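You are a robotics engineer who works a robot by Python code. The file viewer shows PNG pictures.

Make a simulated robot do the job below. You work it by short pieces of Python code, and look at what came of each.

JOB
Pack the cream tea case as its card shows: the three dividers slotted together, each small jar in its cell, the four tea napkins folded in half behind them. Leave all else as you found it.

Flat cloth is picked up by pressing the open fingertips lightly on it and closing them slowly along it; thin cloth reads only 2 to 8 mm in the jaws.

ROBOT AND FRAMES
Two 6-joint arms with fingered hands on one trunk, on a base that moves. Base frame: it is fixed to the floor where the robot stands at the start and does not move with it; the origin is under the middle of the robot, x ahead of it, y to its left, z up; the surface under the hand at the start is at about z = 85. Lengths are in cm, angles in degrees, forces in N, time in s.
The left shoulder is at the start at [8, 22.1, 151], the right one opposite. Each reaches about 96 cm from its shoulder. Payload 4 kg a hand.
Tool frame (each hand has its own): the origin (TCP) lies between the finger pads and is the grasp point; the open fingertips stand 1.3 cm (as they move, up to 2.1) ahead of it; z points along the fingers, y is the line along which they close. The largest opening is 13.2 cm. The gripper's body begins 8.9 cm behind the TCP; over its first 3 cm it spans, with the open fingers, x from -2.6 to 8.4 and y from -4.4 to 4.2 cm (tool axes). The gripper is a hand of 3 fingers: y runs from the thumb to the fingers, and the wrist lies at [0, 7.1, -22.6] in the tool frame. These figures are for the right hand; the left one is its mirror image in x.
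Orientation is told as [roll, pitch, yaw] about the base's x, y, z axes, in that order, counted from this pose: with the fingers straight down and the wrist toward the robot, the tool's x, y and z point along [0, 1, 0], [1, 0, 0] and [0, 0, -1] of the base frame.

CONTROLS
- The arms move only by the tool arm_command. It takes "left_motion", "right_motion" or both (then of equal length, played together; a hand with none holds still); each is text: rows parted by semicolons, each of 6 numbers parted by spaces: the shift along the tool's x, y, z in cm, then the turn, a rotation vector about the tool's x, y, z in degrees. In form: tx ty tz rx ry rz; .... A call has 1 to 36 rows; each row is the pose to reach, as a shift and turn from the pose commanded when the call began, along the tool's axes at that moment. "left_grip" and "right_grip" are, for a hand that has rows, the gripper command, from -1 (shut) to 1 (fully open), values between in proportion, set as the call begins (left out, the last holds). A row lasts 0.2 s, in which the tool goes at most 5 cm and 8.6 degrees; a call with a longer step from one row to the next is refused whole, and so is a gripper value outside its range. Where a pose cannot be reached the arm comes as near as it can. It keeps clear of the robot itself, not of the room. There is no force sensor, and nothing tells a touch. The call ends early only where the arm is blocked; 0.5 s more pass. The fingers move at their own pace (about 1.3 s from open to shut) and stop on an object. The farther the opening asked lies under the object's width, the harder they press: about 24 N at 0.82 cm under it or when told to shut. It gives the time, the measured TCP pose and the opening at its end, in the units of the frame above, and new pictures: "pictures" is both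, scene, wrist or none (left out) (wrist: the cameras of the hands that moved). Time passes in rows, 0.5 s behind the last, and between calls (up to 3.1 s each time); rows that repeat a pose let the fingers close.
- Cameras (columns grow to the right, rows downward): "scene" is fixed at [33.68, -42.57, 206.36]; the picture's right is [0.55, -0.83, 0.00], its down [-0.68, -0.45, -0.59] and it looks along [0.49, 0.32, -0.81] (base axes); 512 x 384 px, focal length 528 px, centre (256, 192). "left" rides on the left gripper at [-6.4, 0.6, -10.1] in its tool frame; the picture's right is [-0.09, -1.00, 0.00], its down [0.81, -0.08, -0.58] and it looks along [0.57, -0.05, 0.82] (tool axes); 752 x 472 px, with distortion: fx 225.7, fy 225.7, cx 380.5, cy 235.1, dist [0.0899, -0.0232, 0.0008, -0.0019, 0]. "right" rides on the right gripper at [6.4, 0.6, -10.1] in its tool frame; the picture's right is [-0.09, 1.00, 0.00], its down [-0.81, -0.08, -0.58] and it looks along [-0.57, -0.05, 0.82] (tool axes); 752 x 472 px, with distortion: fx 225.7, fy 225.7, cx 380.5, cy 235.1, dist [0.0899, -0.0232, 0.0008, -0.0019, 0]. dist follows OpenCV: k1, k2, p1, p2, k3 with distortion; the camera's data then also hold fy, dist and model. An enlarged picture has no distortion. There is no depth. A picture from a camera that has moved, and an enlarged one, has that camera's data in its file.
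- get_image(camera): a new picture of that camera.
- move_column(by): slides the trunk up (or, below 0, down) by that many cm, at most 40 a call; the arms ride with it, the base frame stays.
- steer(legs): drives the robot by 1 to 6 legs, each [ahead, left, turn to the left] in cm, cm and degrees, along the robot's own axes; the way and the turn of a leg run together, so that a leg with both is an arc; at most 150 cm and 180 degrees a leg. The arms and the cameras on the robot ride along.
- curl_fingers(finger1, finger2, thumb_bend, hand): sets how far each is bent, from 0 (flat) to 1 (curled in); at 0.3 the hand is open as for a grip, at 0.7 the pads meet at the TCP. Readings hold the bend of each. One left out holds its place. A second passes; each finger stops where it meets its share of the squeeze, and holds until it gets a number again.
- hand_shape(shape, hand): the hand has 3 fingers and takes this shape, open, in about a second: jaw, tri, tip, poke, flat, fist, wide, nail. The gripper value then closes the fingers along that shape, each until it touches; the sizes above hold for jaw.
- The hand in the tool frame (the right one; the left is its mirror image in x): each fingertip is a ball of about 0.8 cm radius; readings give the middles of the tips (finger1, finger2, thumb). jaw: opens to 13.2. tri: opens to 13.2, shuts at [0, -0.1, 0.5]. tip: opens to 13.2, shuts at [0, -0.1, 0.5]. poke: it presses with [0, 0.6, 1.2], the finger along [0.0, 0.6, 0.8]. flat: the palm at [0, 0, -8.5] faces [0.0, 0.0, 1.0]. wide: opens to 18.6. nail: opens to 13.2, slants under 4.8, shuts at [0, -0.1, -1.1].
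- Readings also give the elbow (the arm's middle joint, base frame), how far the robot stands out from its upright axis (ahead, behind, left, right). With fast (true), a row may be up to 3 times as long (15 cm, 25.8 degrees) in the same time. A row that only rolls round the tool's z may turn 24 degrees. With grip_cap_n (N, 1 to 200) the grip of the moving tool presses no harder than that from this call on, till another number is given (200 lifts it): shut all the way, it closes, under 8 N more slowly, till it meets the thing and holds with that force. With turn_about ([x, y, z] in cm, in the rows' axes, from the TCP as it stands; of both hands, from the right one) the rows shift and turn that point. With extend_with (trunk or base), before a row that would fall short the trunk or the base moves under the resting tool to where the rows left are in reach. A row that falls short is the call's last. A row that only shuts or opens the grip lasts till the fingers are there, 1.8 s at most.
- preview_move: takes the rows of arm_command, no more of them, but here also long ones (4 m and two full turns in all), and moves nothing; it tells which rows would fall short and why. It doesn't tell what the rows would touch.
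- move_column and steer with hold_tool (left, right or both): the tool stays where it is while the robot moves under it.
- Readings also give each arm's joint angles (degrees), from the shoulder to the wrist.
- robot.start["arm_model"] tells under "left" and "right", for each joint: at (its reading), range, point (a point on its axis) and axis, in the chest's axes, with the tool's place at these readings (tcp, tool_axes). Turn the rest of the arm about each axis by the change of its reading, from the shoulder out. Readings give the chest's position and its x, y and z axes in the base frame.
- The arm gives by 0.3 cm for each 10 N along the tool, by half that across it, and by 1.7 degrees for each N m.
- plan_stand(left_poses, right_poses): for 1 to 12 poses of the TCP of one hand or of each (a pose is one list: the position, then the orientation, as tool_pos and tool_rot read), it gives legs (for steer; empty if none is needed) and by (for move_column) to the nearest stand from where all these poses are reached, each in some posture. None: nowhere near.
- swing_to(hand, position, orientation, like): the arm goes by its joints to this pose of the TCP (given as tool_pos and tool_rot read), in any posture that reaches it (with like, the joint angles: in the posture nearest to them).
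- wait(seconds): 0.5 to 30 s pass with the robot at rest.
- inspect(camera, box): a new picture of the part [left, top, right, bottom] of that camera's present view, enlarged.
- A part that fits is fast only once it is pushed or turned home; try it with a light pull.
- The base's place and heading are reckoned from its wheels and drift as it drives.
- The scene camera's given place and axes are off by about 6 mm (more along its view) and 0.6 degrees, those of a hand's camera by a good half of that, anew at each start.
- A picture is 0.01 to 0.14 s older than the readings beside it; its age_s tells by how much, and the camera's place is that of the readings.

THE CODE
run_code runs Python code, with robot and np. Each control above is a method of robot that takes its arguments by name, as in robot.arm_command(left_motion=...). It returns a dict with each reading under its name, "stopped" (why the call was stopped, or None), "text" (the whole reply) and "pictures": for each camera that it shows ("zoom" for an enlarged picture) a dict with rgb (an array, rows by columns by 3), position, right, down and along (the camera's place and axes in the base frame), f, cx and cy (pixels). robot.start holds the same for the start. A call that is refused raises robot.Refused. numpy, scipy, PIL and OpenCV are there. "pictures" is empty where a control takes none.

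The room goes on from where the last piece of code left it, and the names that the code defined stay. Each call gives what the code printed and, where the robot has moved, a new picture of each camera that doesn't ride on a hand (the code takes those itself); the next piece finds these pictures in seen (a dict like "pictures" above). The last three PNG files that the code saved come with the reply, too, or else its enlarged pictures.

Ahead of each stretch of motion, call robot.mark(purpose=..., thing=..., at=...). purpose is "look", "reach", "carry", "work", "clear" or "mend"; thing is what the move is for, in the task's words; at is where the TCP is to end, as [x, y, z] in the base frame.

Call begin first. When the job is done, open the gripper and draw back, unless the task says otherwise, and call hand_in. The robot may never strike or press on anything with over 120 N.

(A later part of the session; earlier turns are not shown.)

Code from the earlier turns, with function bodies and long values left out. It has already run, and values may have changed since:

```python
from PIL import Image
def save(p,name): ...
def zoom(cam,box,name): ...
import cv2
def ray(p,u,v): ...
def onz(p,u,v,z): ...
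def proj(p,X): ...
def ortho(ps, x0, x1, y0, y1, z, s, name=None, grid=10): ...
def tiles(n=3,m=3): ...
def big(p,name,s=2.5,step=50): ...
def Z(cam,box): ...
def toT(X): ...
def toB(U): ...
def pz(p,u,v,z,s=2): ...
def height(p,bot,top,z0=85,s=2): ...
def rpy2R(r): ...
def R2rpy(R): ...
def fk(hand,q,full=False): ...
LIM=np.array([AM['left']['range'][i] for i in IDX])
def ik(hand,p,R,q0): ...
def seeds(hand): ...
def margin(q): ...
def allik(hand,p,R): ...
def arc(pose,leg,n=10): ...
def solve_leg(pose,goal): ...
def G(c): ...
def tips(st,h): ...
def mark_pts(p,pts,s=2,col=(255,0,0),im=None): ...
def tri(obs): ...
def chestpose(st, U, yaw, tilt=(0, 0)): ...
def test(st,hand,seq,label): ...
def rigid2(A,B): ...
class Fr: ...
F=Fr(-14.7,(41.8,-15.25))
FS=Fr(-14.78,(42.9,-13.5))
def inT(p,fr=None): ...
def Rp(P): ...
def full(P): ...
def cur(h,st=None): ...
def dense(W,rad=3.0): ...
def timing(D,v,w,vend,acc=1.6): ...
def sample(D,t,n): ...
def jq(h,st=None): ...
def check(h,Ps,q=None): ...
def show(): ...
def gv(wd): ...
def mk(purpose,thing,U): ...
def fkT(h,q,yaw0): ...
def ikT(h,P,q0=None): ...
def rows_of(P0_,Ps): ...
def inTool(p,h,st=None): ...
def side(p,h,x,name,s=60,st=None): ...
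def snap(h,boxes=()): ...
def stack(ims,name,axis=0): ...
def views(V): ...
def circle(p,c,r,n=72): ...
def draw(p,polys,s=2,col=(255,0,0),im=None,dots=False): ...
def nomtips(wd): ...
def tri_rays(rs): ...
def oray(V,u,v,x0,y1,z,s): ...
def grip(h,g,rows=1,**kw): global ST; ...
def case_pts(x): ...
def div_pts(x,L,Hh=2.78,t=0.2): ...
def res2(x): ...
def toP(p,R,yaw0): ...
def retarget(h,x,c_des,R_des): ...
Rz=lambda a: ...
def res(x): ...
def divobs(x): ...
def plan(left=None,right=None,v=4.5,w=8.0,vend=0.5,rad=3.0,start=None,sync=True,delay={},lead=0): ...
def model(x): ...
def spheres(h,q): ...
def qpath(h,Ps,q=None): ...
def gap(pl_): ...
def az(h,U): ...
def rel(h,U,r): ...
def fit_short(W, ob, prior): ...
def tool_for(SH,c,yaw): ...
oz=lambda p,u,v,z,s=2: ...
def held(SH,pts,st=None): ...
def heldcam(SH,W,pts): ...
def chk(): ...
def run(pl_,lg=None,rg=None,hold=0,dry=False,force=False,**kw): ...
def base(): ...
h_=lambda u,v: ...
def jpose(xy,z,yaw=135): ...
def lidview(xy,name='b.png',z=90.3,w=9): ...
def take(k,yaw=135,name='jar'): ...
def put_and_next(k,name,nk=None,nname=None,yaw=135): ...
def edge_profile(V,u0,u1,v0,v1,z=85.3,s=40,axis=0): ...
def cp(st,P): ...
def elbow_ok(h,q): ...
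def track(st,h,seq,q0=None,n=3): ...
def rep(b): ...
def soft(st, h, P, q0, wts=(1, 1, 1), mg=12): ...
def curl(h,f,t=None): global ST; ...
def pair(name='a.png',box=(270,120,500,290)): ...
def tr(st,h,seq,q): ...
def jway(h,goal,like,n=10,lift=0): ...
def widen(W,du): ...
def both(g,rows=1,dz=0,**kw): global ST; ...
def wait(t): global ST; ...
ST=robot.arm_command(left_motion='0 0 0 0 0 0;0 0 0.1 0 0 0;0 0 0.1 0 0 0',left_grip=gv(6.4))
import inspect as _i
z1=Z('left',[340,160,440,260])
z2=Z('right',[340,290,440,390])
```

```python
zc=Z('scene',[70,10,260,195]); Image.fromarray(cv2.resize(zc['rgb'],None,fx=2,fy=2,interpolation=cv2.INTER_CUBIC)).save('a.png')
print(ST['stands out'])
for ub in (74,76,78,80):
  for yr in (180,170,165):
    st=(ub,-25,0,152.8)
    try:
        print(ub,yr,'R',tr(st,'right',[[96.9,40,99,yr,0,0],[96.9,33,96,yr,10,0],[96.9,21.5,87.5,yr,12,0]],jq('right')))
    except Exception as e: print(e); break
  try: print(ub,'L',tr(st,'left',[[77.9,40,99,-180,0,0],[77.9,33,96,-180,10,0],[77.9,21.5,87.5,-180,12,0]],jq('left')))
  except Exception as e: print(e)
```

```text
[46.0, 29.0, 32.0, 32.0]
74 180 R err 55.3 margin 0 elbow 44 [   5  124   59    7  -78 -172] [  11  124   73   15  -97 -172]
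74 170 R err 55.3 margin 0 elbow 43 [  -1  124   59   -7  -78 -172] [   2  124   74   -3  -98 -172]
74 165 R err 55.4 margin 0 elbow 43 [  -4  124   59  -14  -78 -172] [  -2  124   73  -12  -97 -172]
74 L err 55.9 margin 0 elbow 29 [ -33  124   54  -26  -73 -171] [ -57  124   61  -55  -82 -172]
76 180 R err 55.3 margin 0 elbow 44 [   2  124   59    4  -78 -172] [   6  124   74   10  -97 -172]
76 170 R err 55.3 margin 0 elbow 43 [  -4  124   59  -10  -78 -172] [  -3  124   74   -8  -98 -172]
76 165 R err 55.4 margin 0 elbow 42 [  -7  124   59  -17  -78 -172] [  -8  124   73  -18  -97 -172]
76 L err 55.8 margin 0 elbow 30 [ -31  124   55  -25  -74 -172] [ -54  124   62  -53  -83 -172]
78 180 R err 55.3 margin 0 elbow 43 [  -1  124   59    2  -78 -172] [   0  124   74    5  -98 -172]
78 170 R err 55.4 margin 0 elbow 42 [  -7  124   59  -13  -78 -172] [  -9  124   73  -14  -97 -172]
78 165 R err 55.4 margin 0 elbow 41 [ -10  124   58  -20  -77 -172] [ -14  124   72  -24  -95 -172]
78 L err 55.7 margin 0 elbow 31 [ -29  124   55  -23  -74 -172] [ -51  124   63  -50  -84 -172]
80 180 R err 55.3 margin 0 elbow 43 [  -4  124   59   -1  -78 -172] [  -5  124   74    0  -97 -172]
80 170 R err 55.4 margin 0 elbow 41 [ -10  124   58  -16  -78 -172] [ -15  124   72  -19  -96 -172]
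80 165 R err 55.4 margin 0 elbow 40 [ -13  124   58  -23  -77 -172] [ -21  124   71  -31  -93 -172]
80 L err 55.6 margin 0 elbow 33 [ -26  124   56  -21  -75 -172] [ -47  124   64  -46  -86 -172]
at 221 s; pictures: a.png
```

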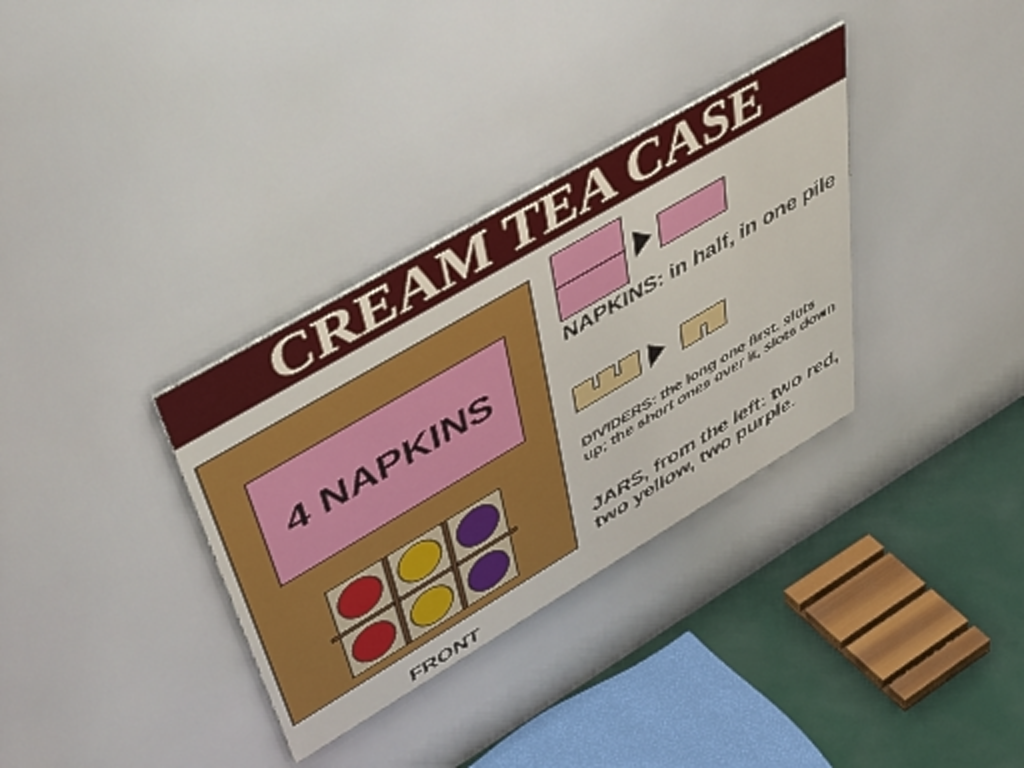

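```python
print(LIM)
for ub in (74,76,78):
  st=(ub,-25,152.8)
  for yr in (180,175,170,165):
        print(ub,yr,'R',tr(st,'right',[[96.9,40,99,yr,0,0],[96.9,33,96,yr,10,0],[96.9,21.5,87.5,yr,12,0]],jq('right')))
  print(ub,'L',tr(st,'left',[[77.9,40,99,-180,0,0],[77.9,33,96,-180,10,0],[77.9,21.5,87.5,-180,12,0]],jq('left')))
```

```text
[[-107.  107.]
 [ -66.  124.]
 [   2.  147.]
 [-164.  164.]
 [-115.  115.]
 [-172.  172.]]
74 180 R err 3.2 margin 0 elbow 12 [  -2   17   84   -6  -61 -172] [  -2  -17  100   -8  -31 -172]
74 175 R err 1.0 margin 0 elbow 12 [  -1   18   84   -6  -62 -172] [   0  -17  100   -6  -32 -172]
74 170 R err 0.0 margin 4 elbow 12 [   0   18   84   -8  -62 -168] [  -1  -17  100  -13  -33 -160]
74 165 R err 0.0 margin 11 elbow 12 [  -1   18   83  -12  -63 -162] [  -2  -17  100  -20  -34 -150]
74 L err 0.0 margin 27 elbow 18 [ -28   28   67  -20  -61 -148] [ -45   -1   85  -45  -52 -117]
76 180 R err 2.3 margin 0 elbow 12 [  -4   17   84   -6  -61 -172] [  -4  -17  100   -7  -31 -172]
76 175 R err 0.0 margin 0 elbow 12 [  -2   18   84   -5  -62 -172] [  -4  -17  100  -12  -32 -164]
76 170 R err 0.0 margin 7 elbow 13 [  -3   18   84   -9  -63 -166] [  -5  -17  100  -19  -34 -153]
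76 165 R err 0.0 margin 13 elbow 13 [  -4   18   83  -13  -64 -160] [  -7  -17  100  -25  -36 -143]
76 L err 0.0 margin 24 elbow 17 [ -26   27   70  -19  -61 -150] [ -43   -3   87  -44  -50 -119]
78 180 R err 1.4 margin 0 elbow 13 [  -5   18   84   -6  -62 -172] [  -7  -17  100  -10  -32 -167]
78 175 R err 0.0 margin 3 elbow 13 [  -4   18   84   -7  -62 -170] [  -8  -17  100  -18  -33 -156]
78 170 R err 0.0 margin 10 elbow 13 [  -5   18   83  -11  -63 -163] [ -10  -16  100  -24  -35 -146]
78 165 R err 0.0 margin 16 elbow 13 [  -6   18   83  -15  -64 -157] [ -11  -16   99  -30  -38 -137]
78 L err 0.0 margin 22 elbow 17 [ -24   25   72  -17  -62 -153] [ -40   -5   89  -42  -49 -122]
at 221 s; pictures: none, as the robot has not moved
```

```python
ub=F.T(ST['robot x, y, heading'][:2]+[0])[0]
cL,cR=ub+1.85,ub+20.95
mk('carry','cream tea napkin',[cR,39,102])
p=plan(left=[[33.7,15.0,97,-180,0,0],[34.2,16,102,-180,0,0],[cL,39,102.5,-180,0,0]],right=[[52.6,15.0,97,180,0,0],[53.3,16,102,178,0,0],[cR,39,102.5,168,0,0]],v=2.8,rad=4)
print(gap(p)); d=np.linalg.norm(p['left'][1][:,:3]-p['right'][1][:,:3],axis=1); print(np.round(d,1))
run(p,dry=True)
```

```text
[7.6 7.7 7.9 7.9 7.8 7.6 7.5 7.4 7.3 7.1 7.  6.9 6.8 6.7 6.6]
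[18.6 18.8 18.9 19.  19.1 19.1 19.1 19.1 19.1 19.1 19.1 19.1 19.1 19.1 19.1]
left 15 {'margin': np.float64(17.9), 'err': np.float64(0.0), 'jump': 6, 'q': array([ -26.,   26.,   77.,  -18.,  -67., -152.])}
right 15 {'margin': np.float64(7.4), 'err': np.float64(0.0), 'jump': 4, 'q': array([  -3.,   18.,   90.,  -10.,  -69., -165.])}
every row is in reach
left fingertips at the last pose, as now bent (base frame): [[93.3, 10.8, 102.3], [95.6, 10.3, 102.2], [94.7, 11.6, 102.5]]
right fingertips at the last pose, as now bent (base frame): [[114.2, 5.8, 102.3], [112.0, 6.8, 102.5], [113.6, 7.2, 102.6]]
at 221 s; pictures: scene
```

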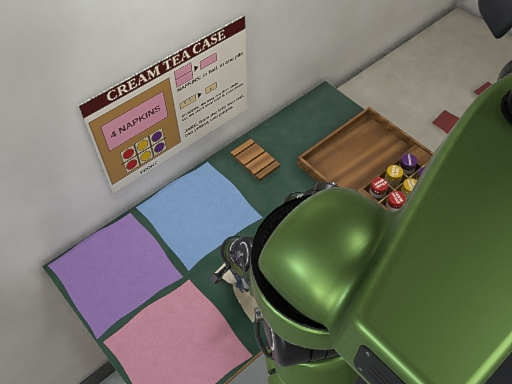

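```python
run(p)
print(ST['left_fingertips'],ST['right_fingertips'])
A,B=pair()
```

```text
t 225.0 stopped None | L [  44.39   39.    102.45 -180.      0.      0.  ] 0.76 | R [ 63.58  38.93 102.58 167.7    0.39  -0.09] 0.69
[[-1.15, 0.68, 0.21], [1.16, 0.61, 0.35], [0.08, -0.4, -0.03]] [[1.19, 0.07, 0.31], [-1.15, 0.05, 0.09], [-0.01, -1.02, -0.04]]
at 226 s; pictures: scene, a.png
```

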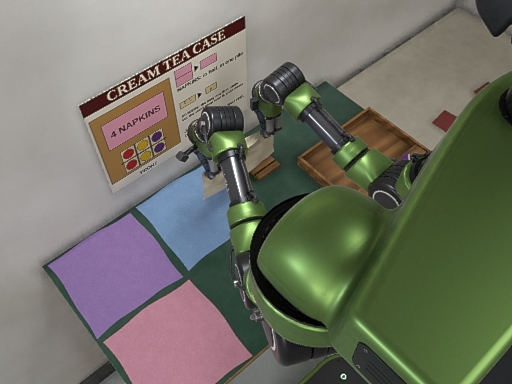

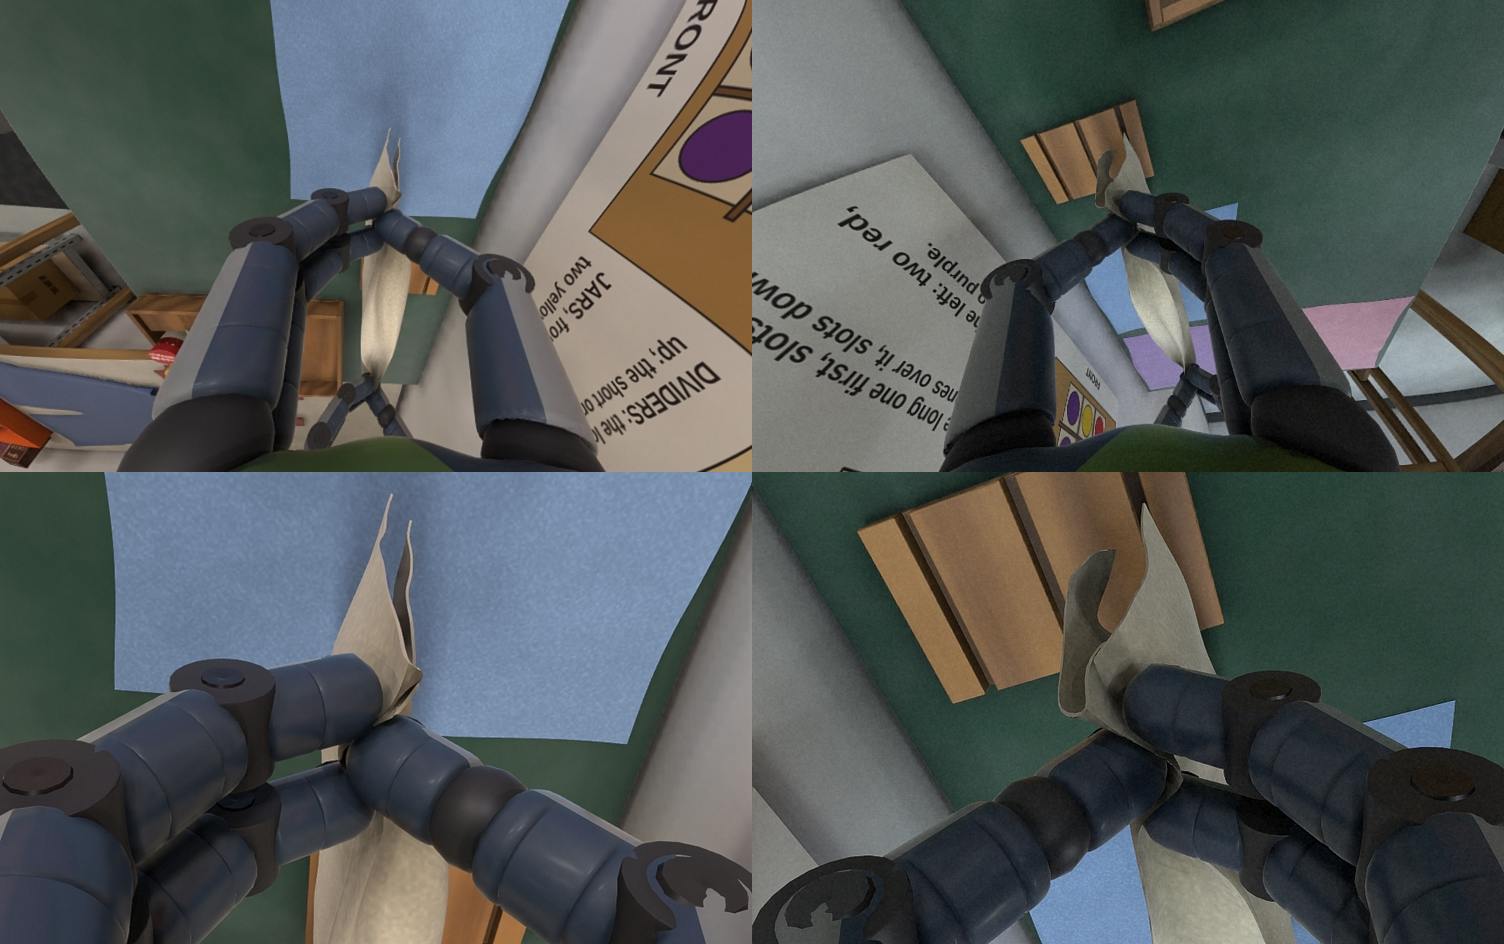

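```python
zs=Z('scene',[180,120,290,205]); big(zs,'a.png',2)
def tool_pt(h,p,px,x):
    R=rpy2R(ST[h+'_tool_rot']); t=np.array(ST[h+'_tool_pos']); o,d=ray(p,*px); o=R.T@(o-t); d=R.T@d
    return o+d*(x-o[0])/d[0]
for nm,px in dict(DIP=(329,194),PIP=(252,229)).items(): print(nm,tool_pt('left',A['p'],px,-2.15))
for nm,px in dict(tPIP=(503,268),tDIP=(422,238)).items(): print(nm,tool_pt('left',A['p'],px,-1.0))
s=inT(zs,FS)
print(s['position'])
```

```text
DIP [-2.15  2.55 -0.92]
PIP [-2.15  4.38 -3.93]
tPIP [-1.   -4.44 -3.64]
tDIP [-1.   -1.61 -2.08]
[ -1.5  -30.46 206.36]
at 226 s; pictures: a.png
```

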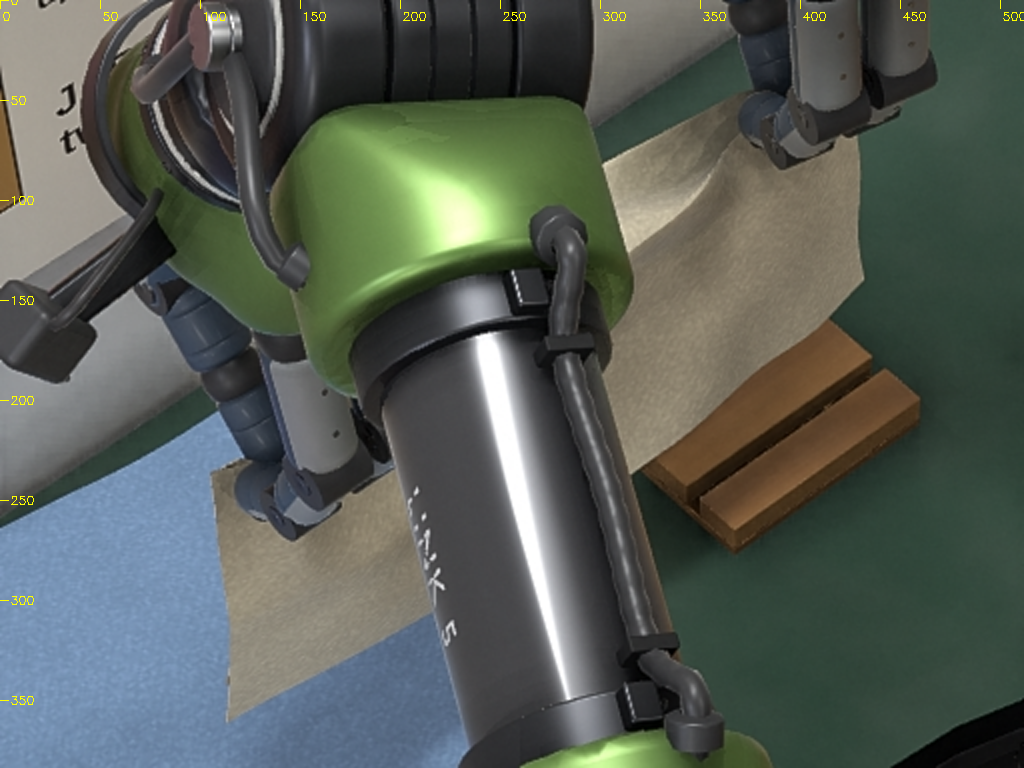

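```python
zl=inT(A['z'][0]); zr=inT(B['z'][0])
print('near-left',tri([(s,114,361),(zl,391,494-472)]))
print('near-right',tri([(s,431,140),(zr,1144-752,503-472)]))
print('far-left dir',[onz(zl,411,521-472,z) for z in (90,91,92,93)])
print('far-right dir',[onz(zr,1113-752,549-472,z) for z in (90,91,92,93)])
ub=F.T(ST['robot x, y, heading'][:2]+[0]); print(ub)
mk('carry','cream tea napkin',[96.9,39,102.5])
ST=robot.steer(legs=[[0,-(76-ub[0]),0]]); base(); show()
A,B=pair()
```

```text
near-left (array([41.77, 39.46, 90.79]), [0.16, 0.16])
near-right (array([66.39, 38.6 , 92.62]), [0.22, 0.22])
far-left dir [array([42.52, 40.32, 90.  ]), array([42.31, 40.23, 91.  ]), array([42.1 , 40.14, 92.  ]), array([41.89, 40.05, 93.  ])]
far-right dir [array([64.74, 40.51, 90.  ]), array([64.96, 40.35, 91.  ]), array([65.18, 40.2 , 92.  ]), array([65.41, 40.04, 93.  ])]
[ 42.46 -24.88   0.  ]
base [ 76.4  -24.86   0.  ] 90.2 chest z 152.79
t 229.0 stopped None | L [  78.21   39.21  102.51 -179.9     0.3     0.3 ] 0.76 | R [ 97.43  39.18 102.61 167.9    0.34   0.13] 0.69
at 229 s; pictures: scene, a.png
```

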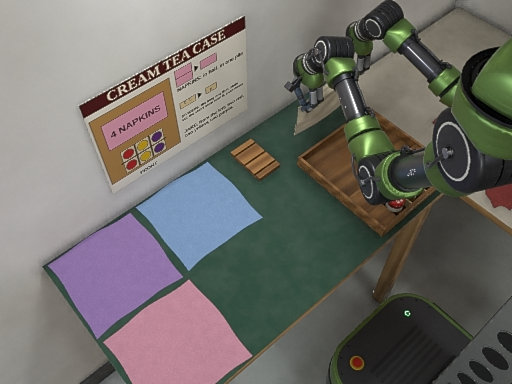

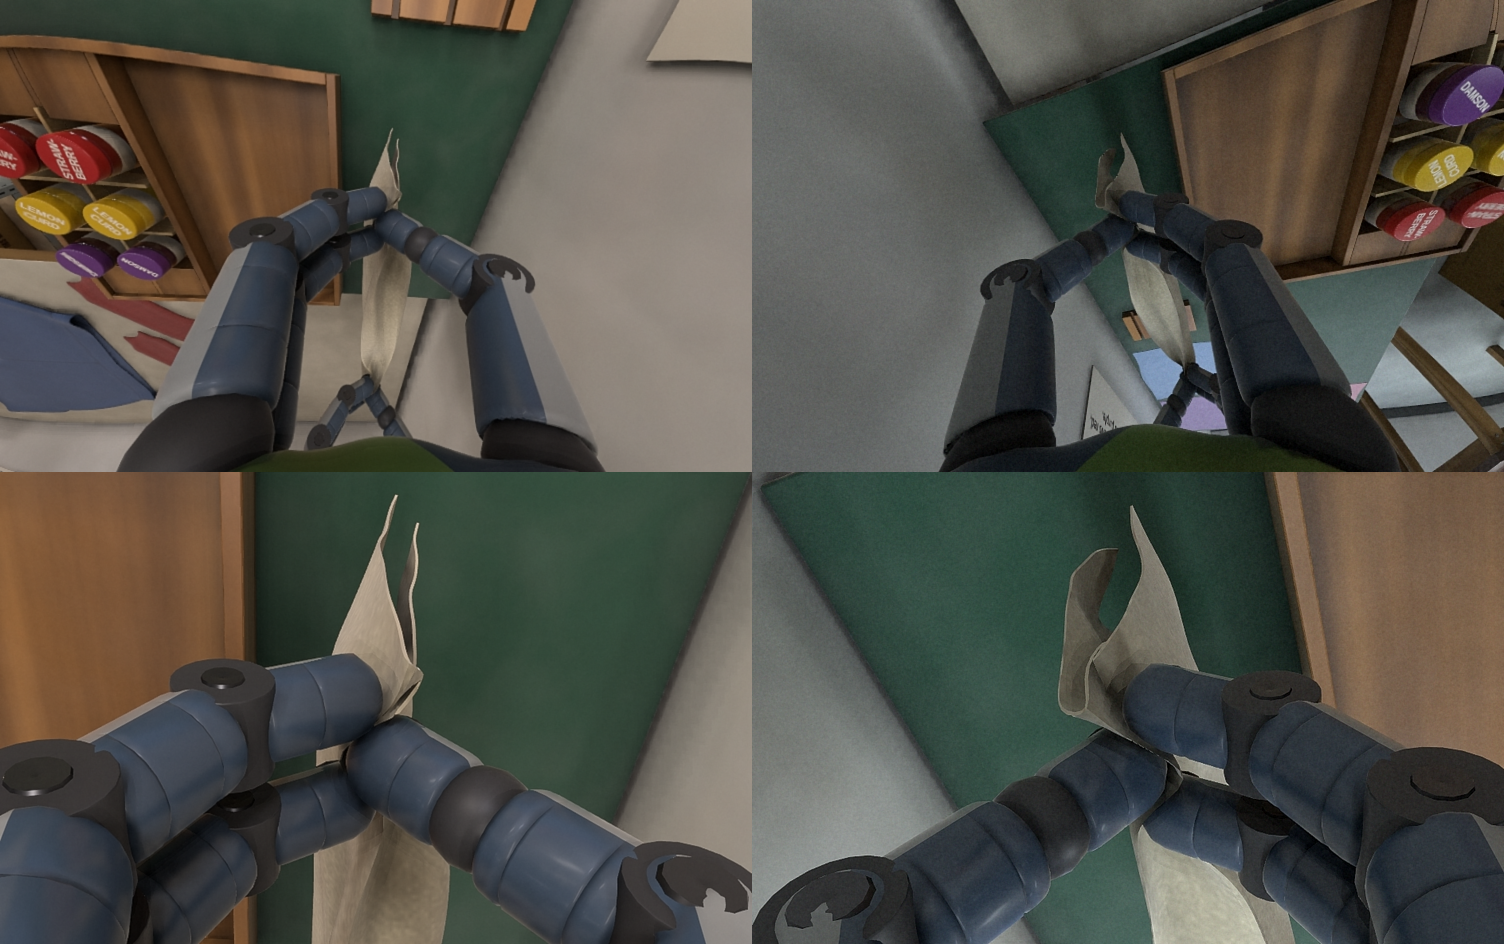

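```python
o1=ortho([views(A)[0]],68,108,6,44,88.45,22,None,grid=2); o2=ortho([views(B)[0]],68,108,6,44,88.45,22,None,grid=2)
stack([o1,o2],'a.png',1)
```

```text
at 229 s; pictures: a.png
```

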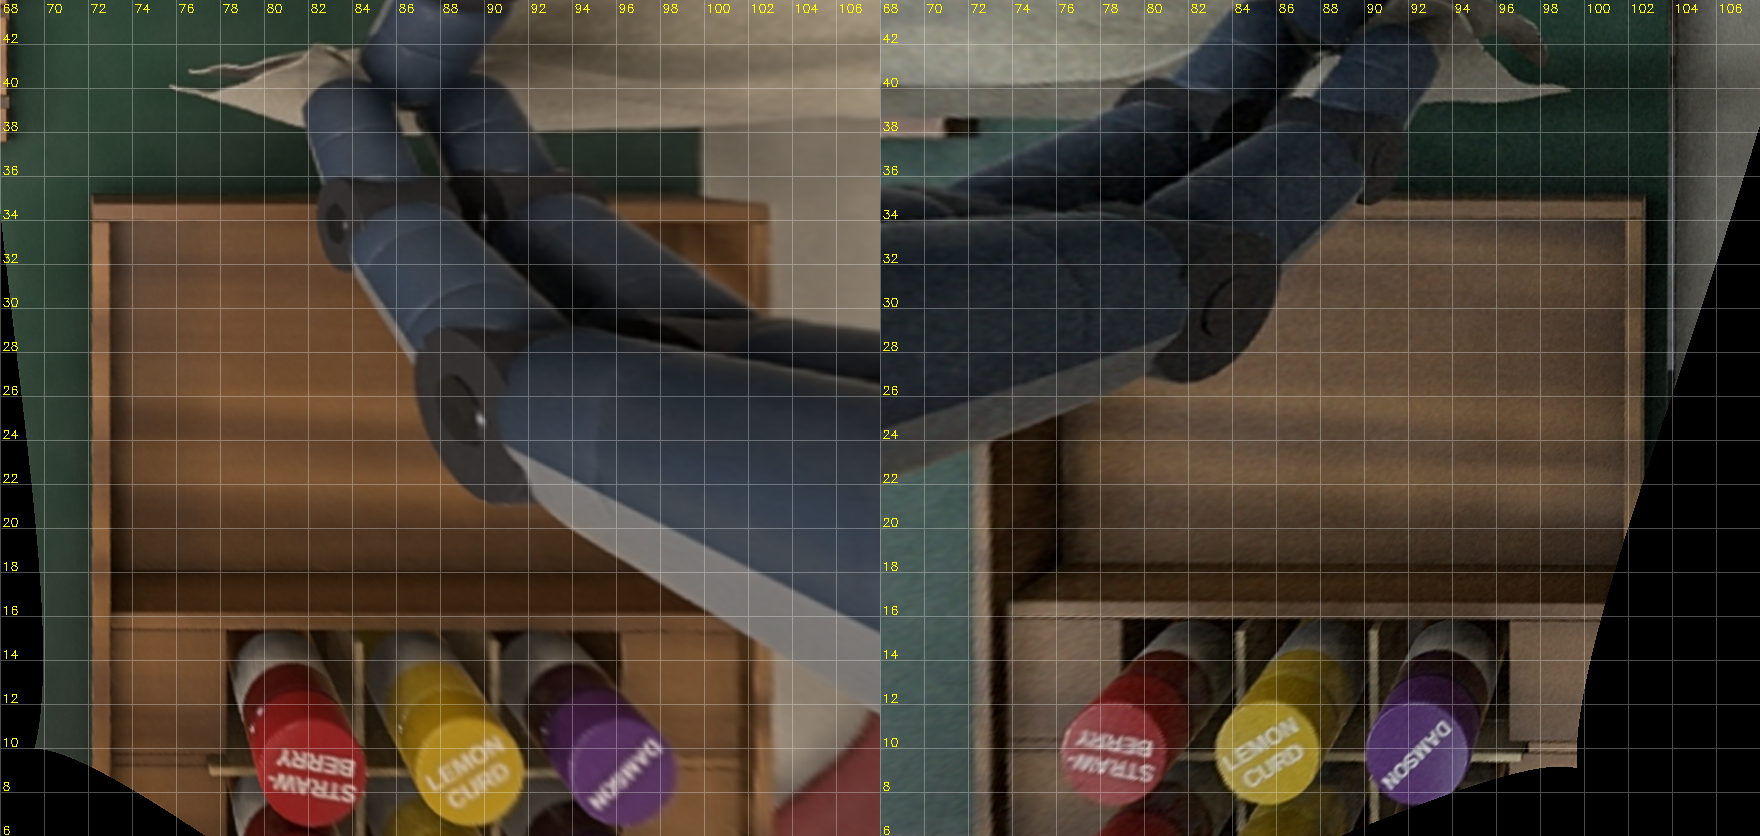

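```python
def layp(uL,uR,vL,vR,zf,yL=-180,yR=168,tu=14,v=2.0):
    W=lambda u,vf,y:[[u,38.3,97.8,y,5,0],[u,33,95.3,y,tu,0],[u,vf+5.5,zf+3.0,y,tu,0],[u,vf+2.6,zf+0.4,y,tu,0],[u,vf,zf,y,tu,0]]
    return plan(left=W(uL,vL,yL),right=W(uR,vR,yR),v=v,vend=0.4,rad=2.5)
p=layp(77.7,96.9,21.8,22.6,87.5); print(gap(p)); run(p,dry=True)
mk('carry','cream tea napkin',[96.9,22.6,87.5]); run(p)
A,B=pair(box=(230,60,520,290))
```

```text
[6.7 6.7 6.7 6.7 6.7 6.7 6.7 6.7 6.7 6.7 6.7 6.7 6.8 6.8]
left 14 {'margin': np.float64(20.7), 'err': np.float64(0.0), 'jump': 4, 'q': array([ -42.,   -4.,   88.,  -46.,  -49., -117.])}
right 14 {'margin': np.float64(8.1), 'err': np.float64(0.0), 'jump': 4, 'q': array([  -7.,  -16.,   99.,  -25.,  -33., -145.])}
every row is in reach
left fingertips at the last pose, as now bent (base frame): [[121.2, -14.2, 87.2], [123.5, -14.7, 87.1], [122.6, -13.5, 87.6]]
right fingertips at the last pose, as now bent (base frame): [[142.3, -18.4, 87.2], [140.1, -17.5, 87.5], [141.6, -17.1, 87.8]]
t 232.5 stopped None | L [  77.6    21.73   87.52 -179.82   13.7    -0.15] 0.76 | R [ 96.81  22.59  87.56 167.87  14.04   0.09] 0.69
at 232 s; pictures: scene, a.png
```

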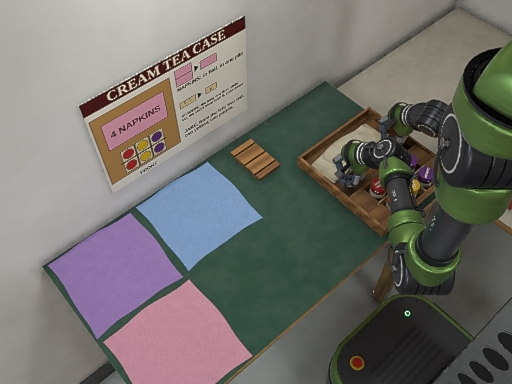

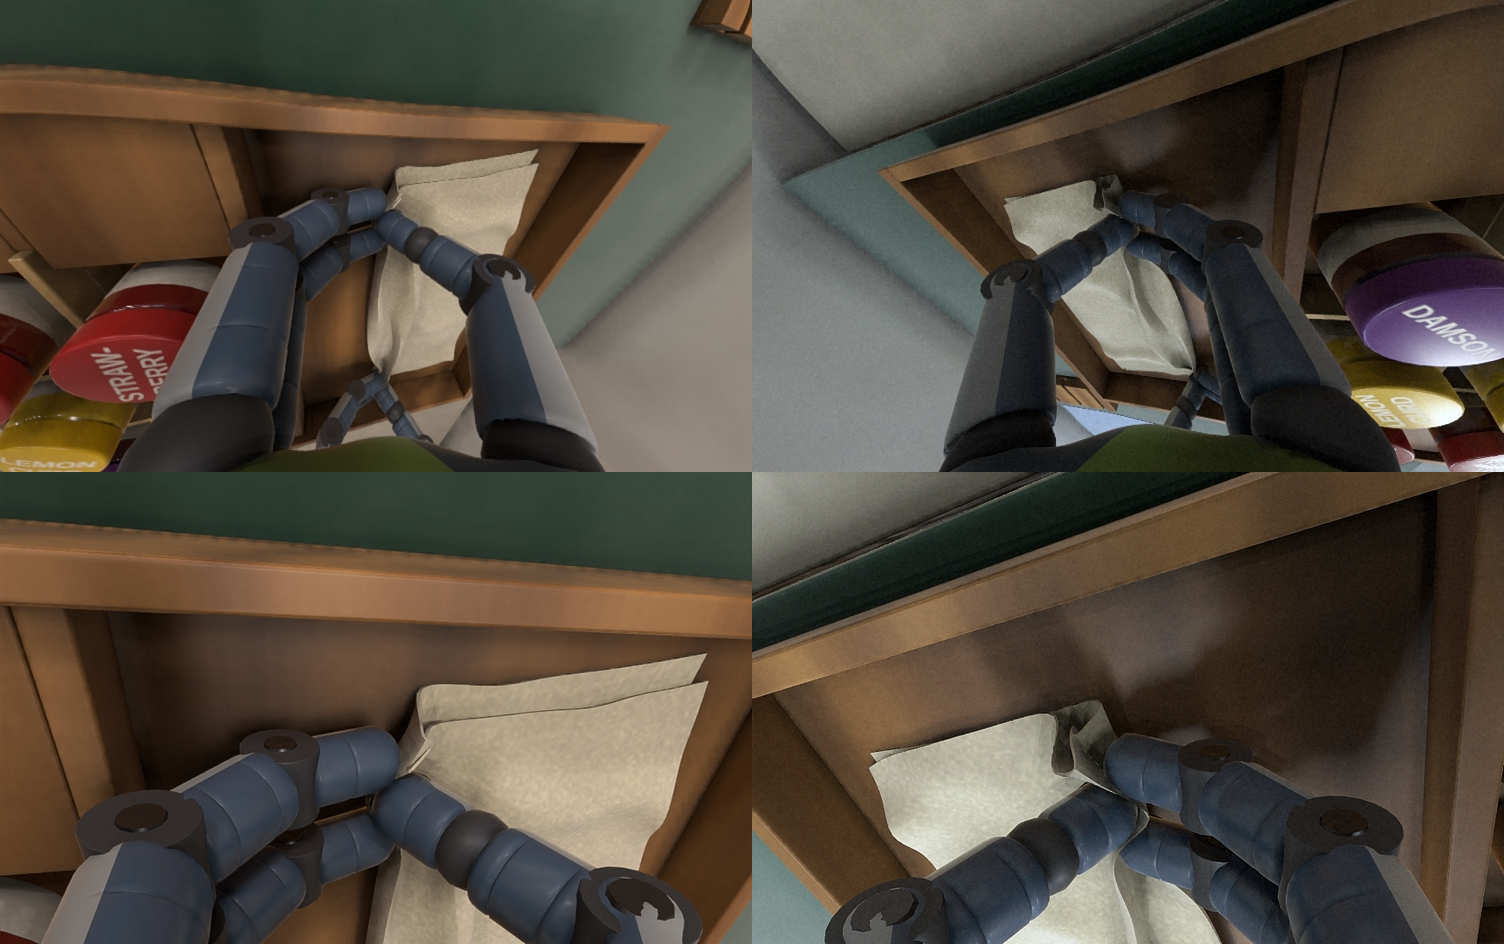

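```python
zl=inT(A['z'][0]); zr=inT(B['z'][0])
print(onz(zl,707,653-472,85.75),onz(zl,708,681-472,85.95),onz(zr,874-752,752-472,85.75),onz(zr,869-752,768-472,85.95))
o1=ortho([views(A)[0]],70,104,12,38,85.9,26,None,grid=2); o2=ortho([views(B)[0]],70,104,12,38,85.9,26,None,grid=2)
stack([o1,o2],'a.png',1)
```

```text
[73.94 31.16 85.75] [74.67 31.44 85.95] [98.97 31.49 85.75] [98.56 31.89 85.95]
at 232 s; pictures: a.png
```

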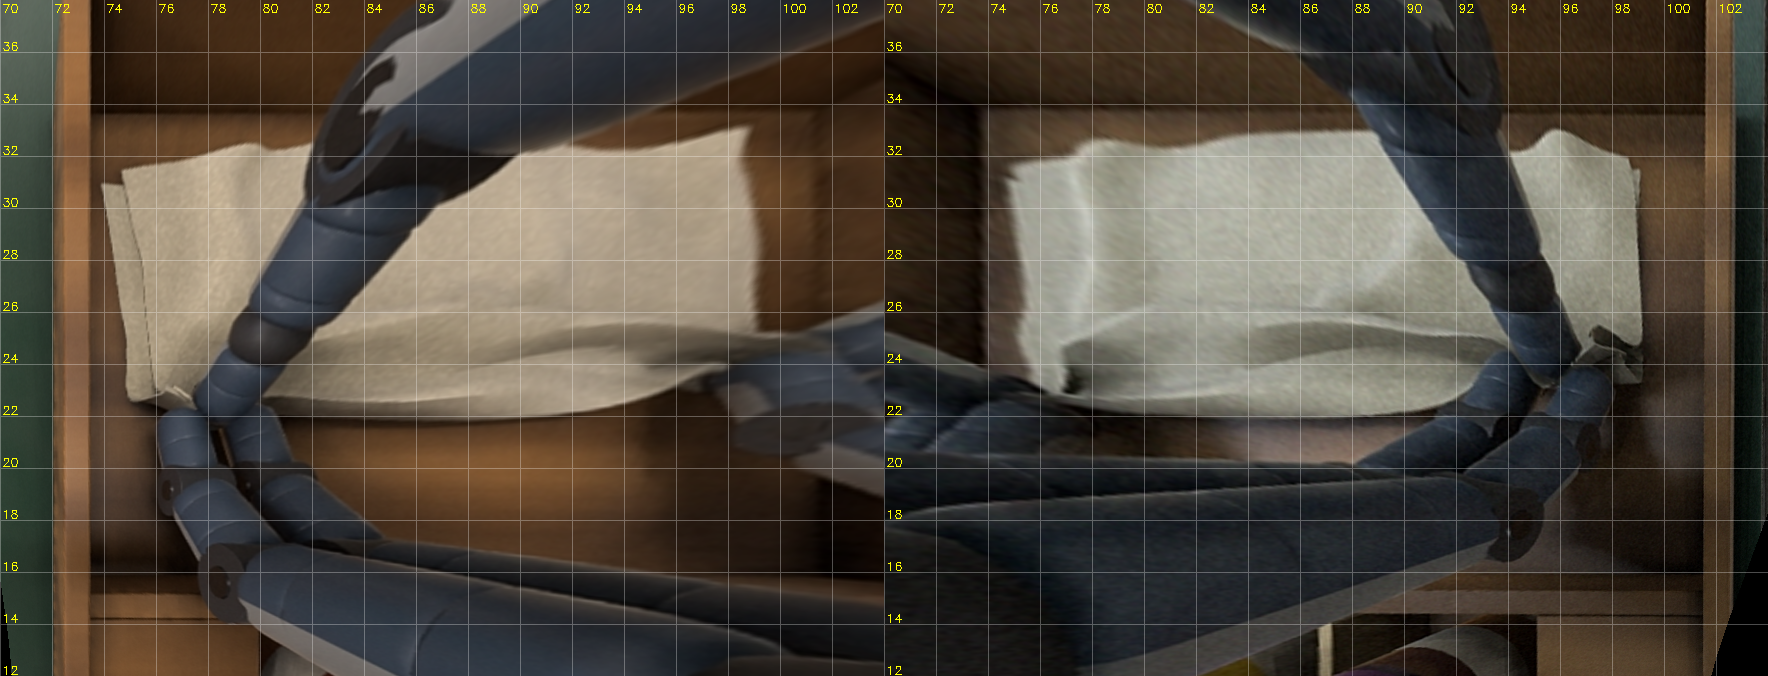

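```python
mk('clear','cream tea napkin',[96.9,22.6,97])
p=plan(left=[[77.6,21.7,88.6,-180,13,0],[77.6,22.5,97,-180,0,0]],right=[[96.8,22.6,88.6,168,13,0],[96.8,22.5,97,170,0,0]],v=2.5,rad=1,lead=3)
run(p,lg=gv(2.8),rg=gv(2.8))
A,B=pair(box=(230,60,520,290))
zs=Z('scene',[290,100,400,190]); big(zs,'b.png',2)
```

```text
t 235.5 stopped None | L [  77.66   22.5    97.07 -180.2     0.3     0.3 ] 2.81 | R [ 96.84  22.47  96.97 170.    -0.03  -0.2 ] 2.92
at 236 s; pictures: scene, a.png, b.png
```

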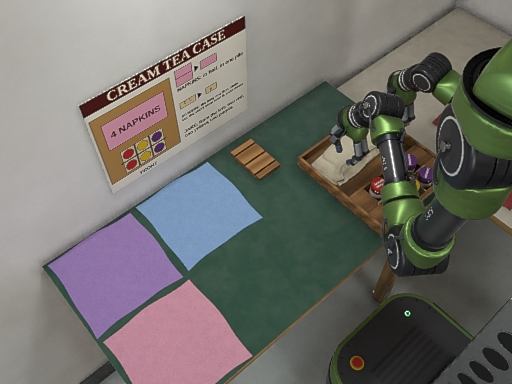

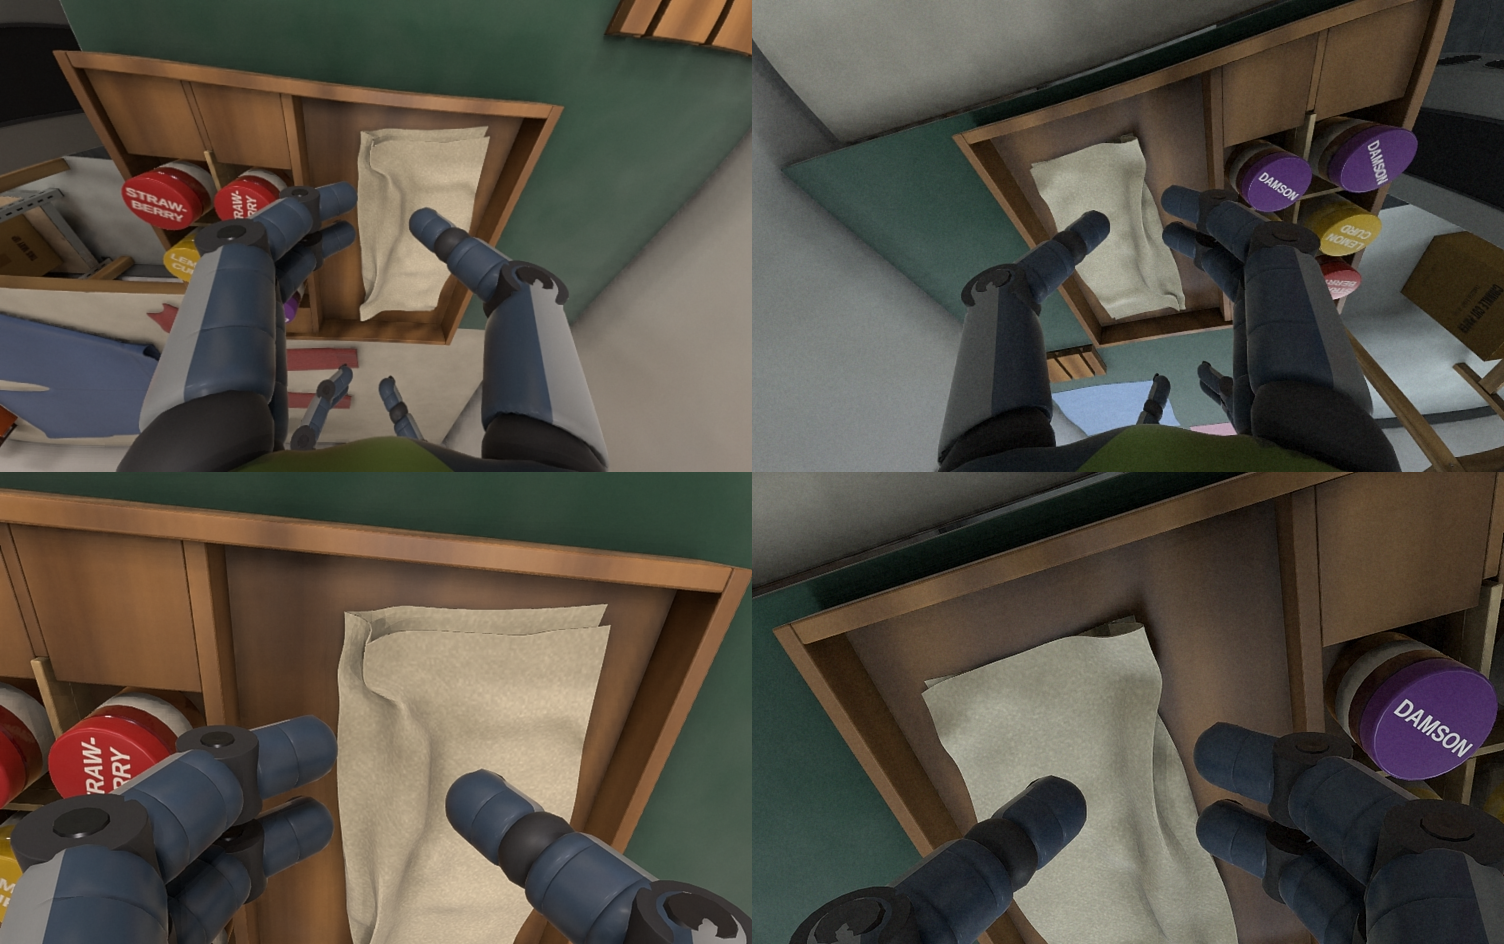

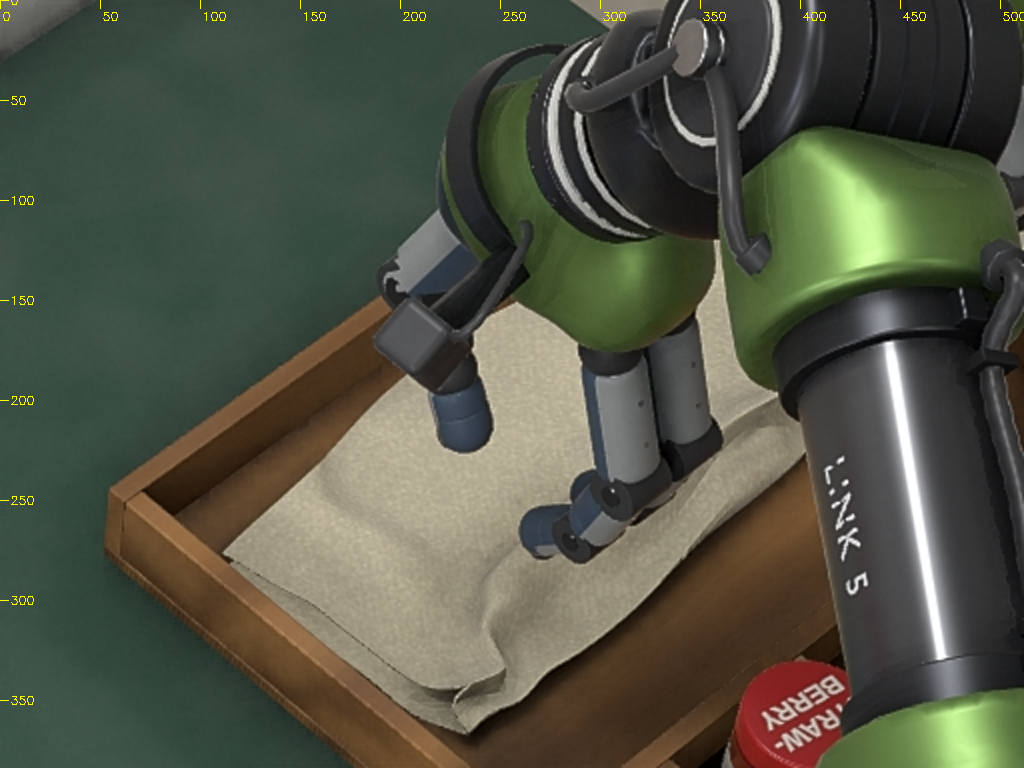

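```python
o1=ortho([views(A)[0]],70,104,12,38,85.9,26,None,grid=2); o2=ortho([views(B)[0]],70,104,12,38,85.9,26,None,grid=2)
stack([o1,o2],'a.png',1)
z1=Z('left',[330,110,500,330]); z2=Z('right',[270,125,450,330]); stack([z1,z2],'b.png',1)
```

```text
at 236 s; pictures: a.png, b.png
```

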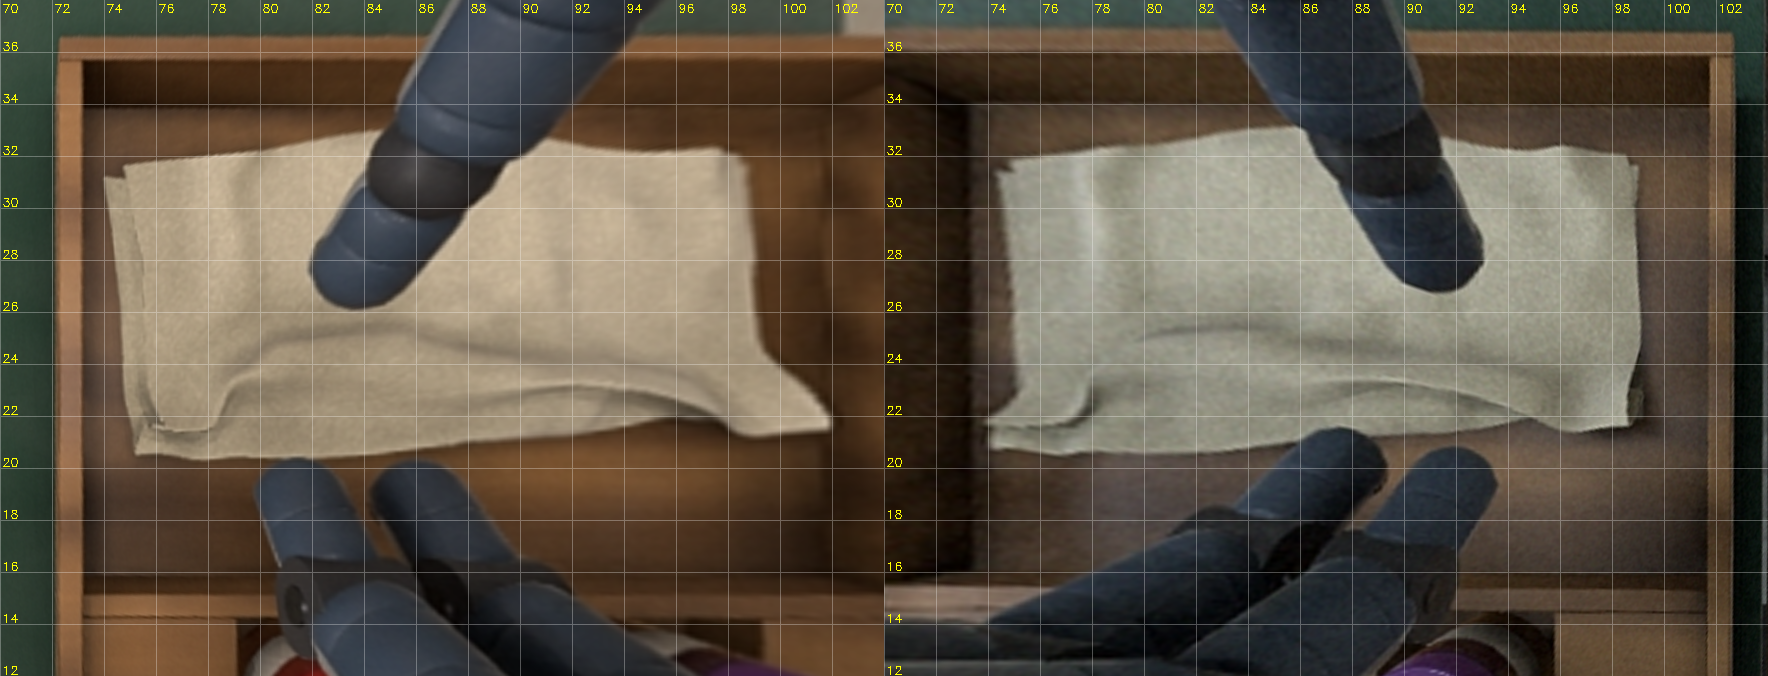

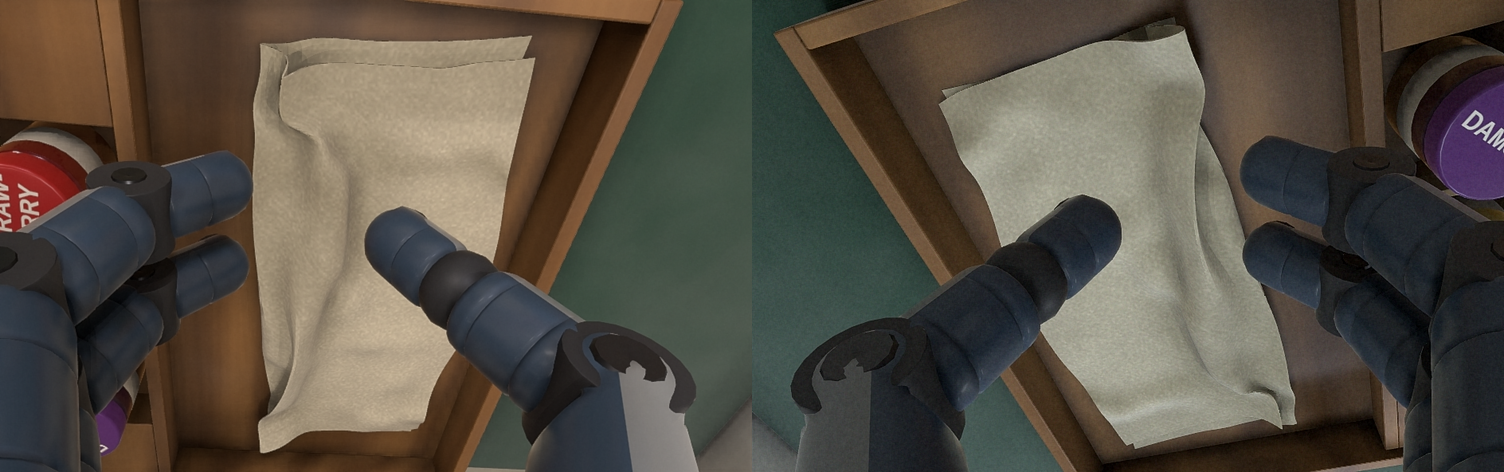

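```python
z1=Z('left',[345,280,415,330]); z2=Z('right',[340,125,410,175]); z3=Z('left',[345,120,415,170]); z4=Z('right',[385,275,455,325])
stack([np.hstack([z1['rgb'],z2['rgb']]),np.hstack([z3['rgb'],z4['rgb']])],'a.png',0)
```

```text
at 236 s; pictures: a.png
```

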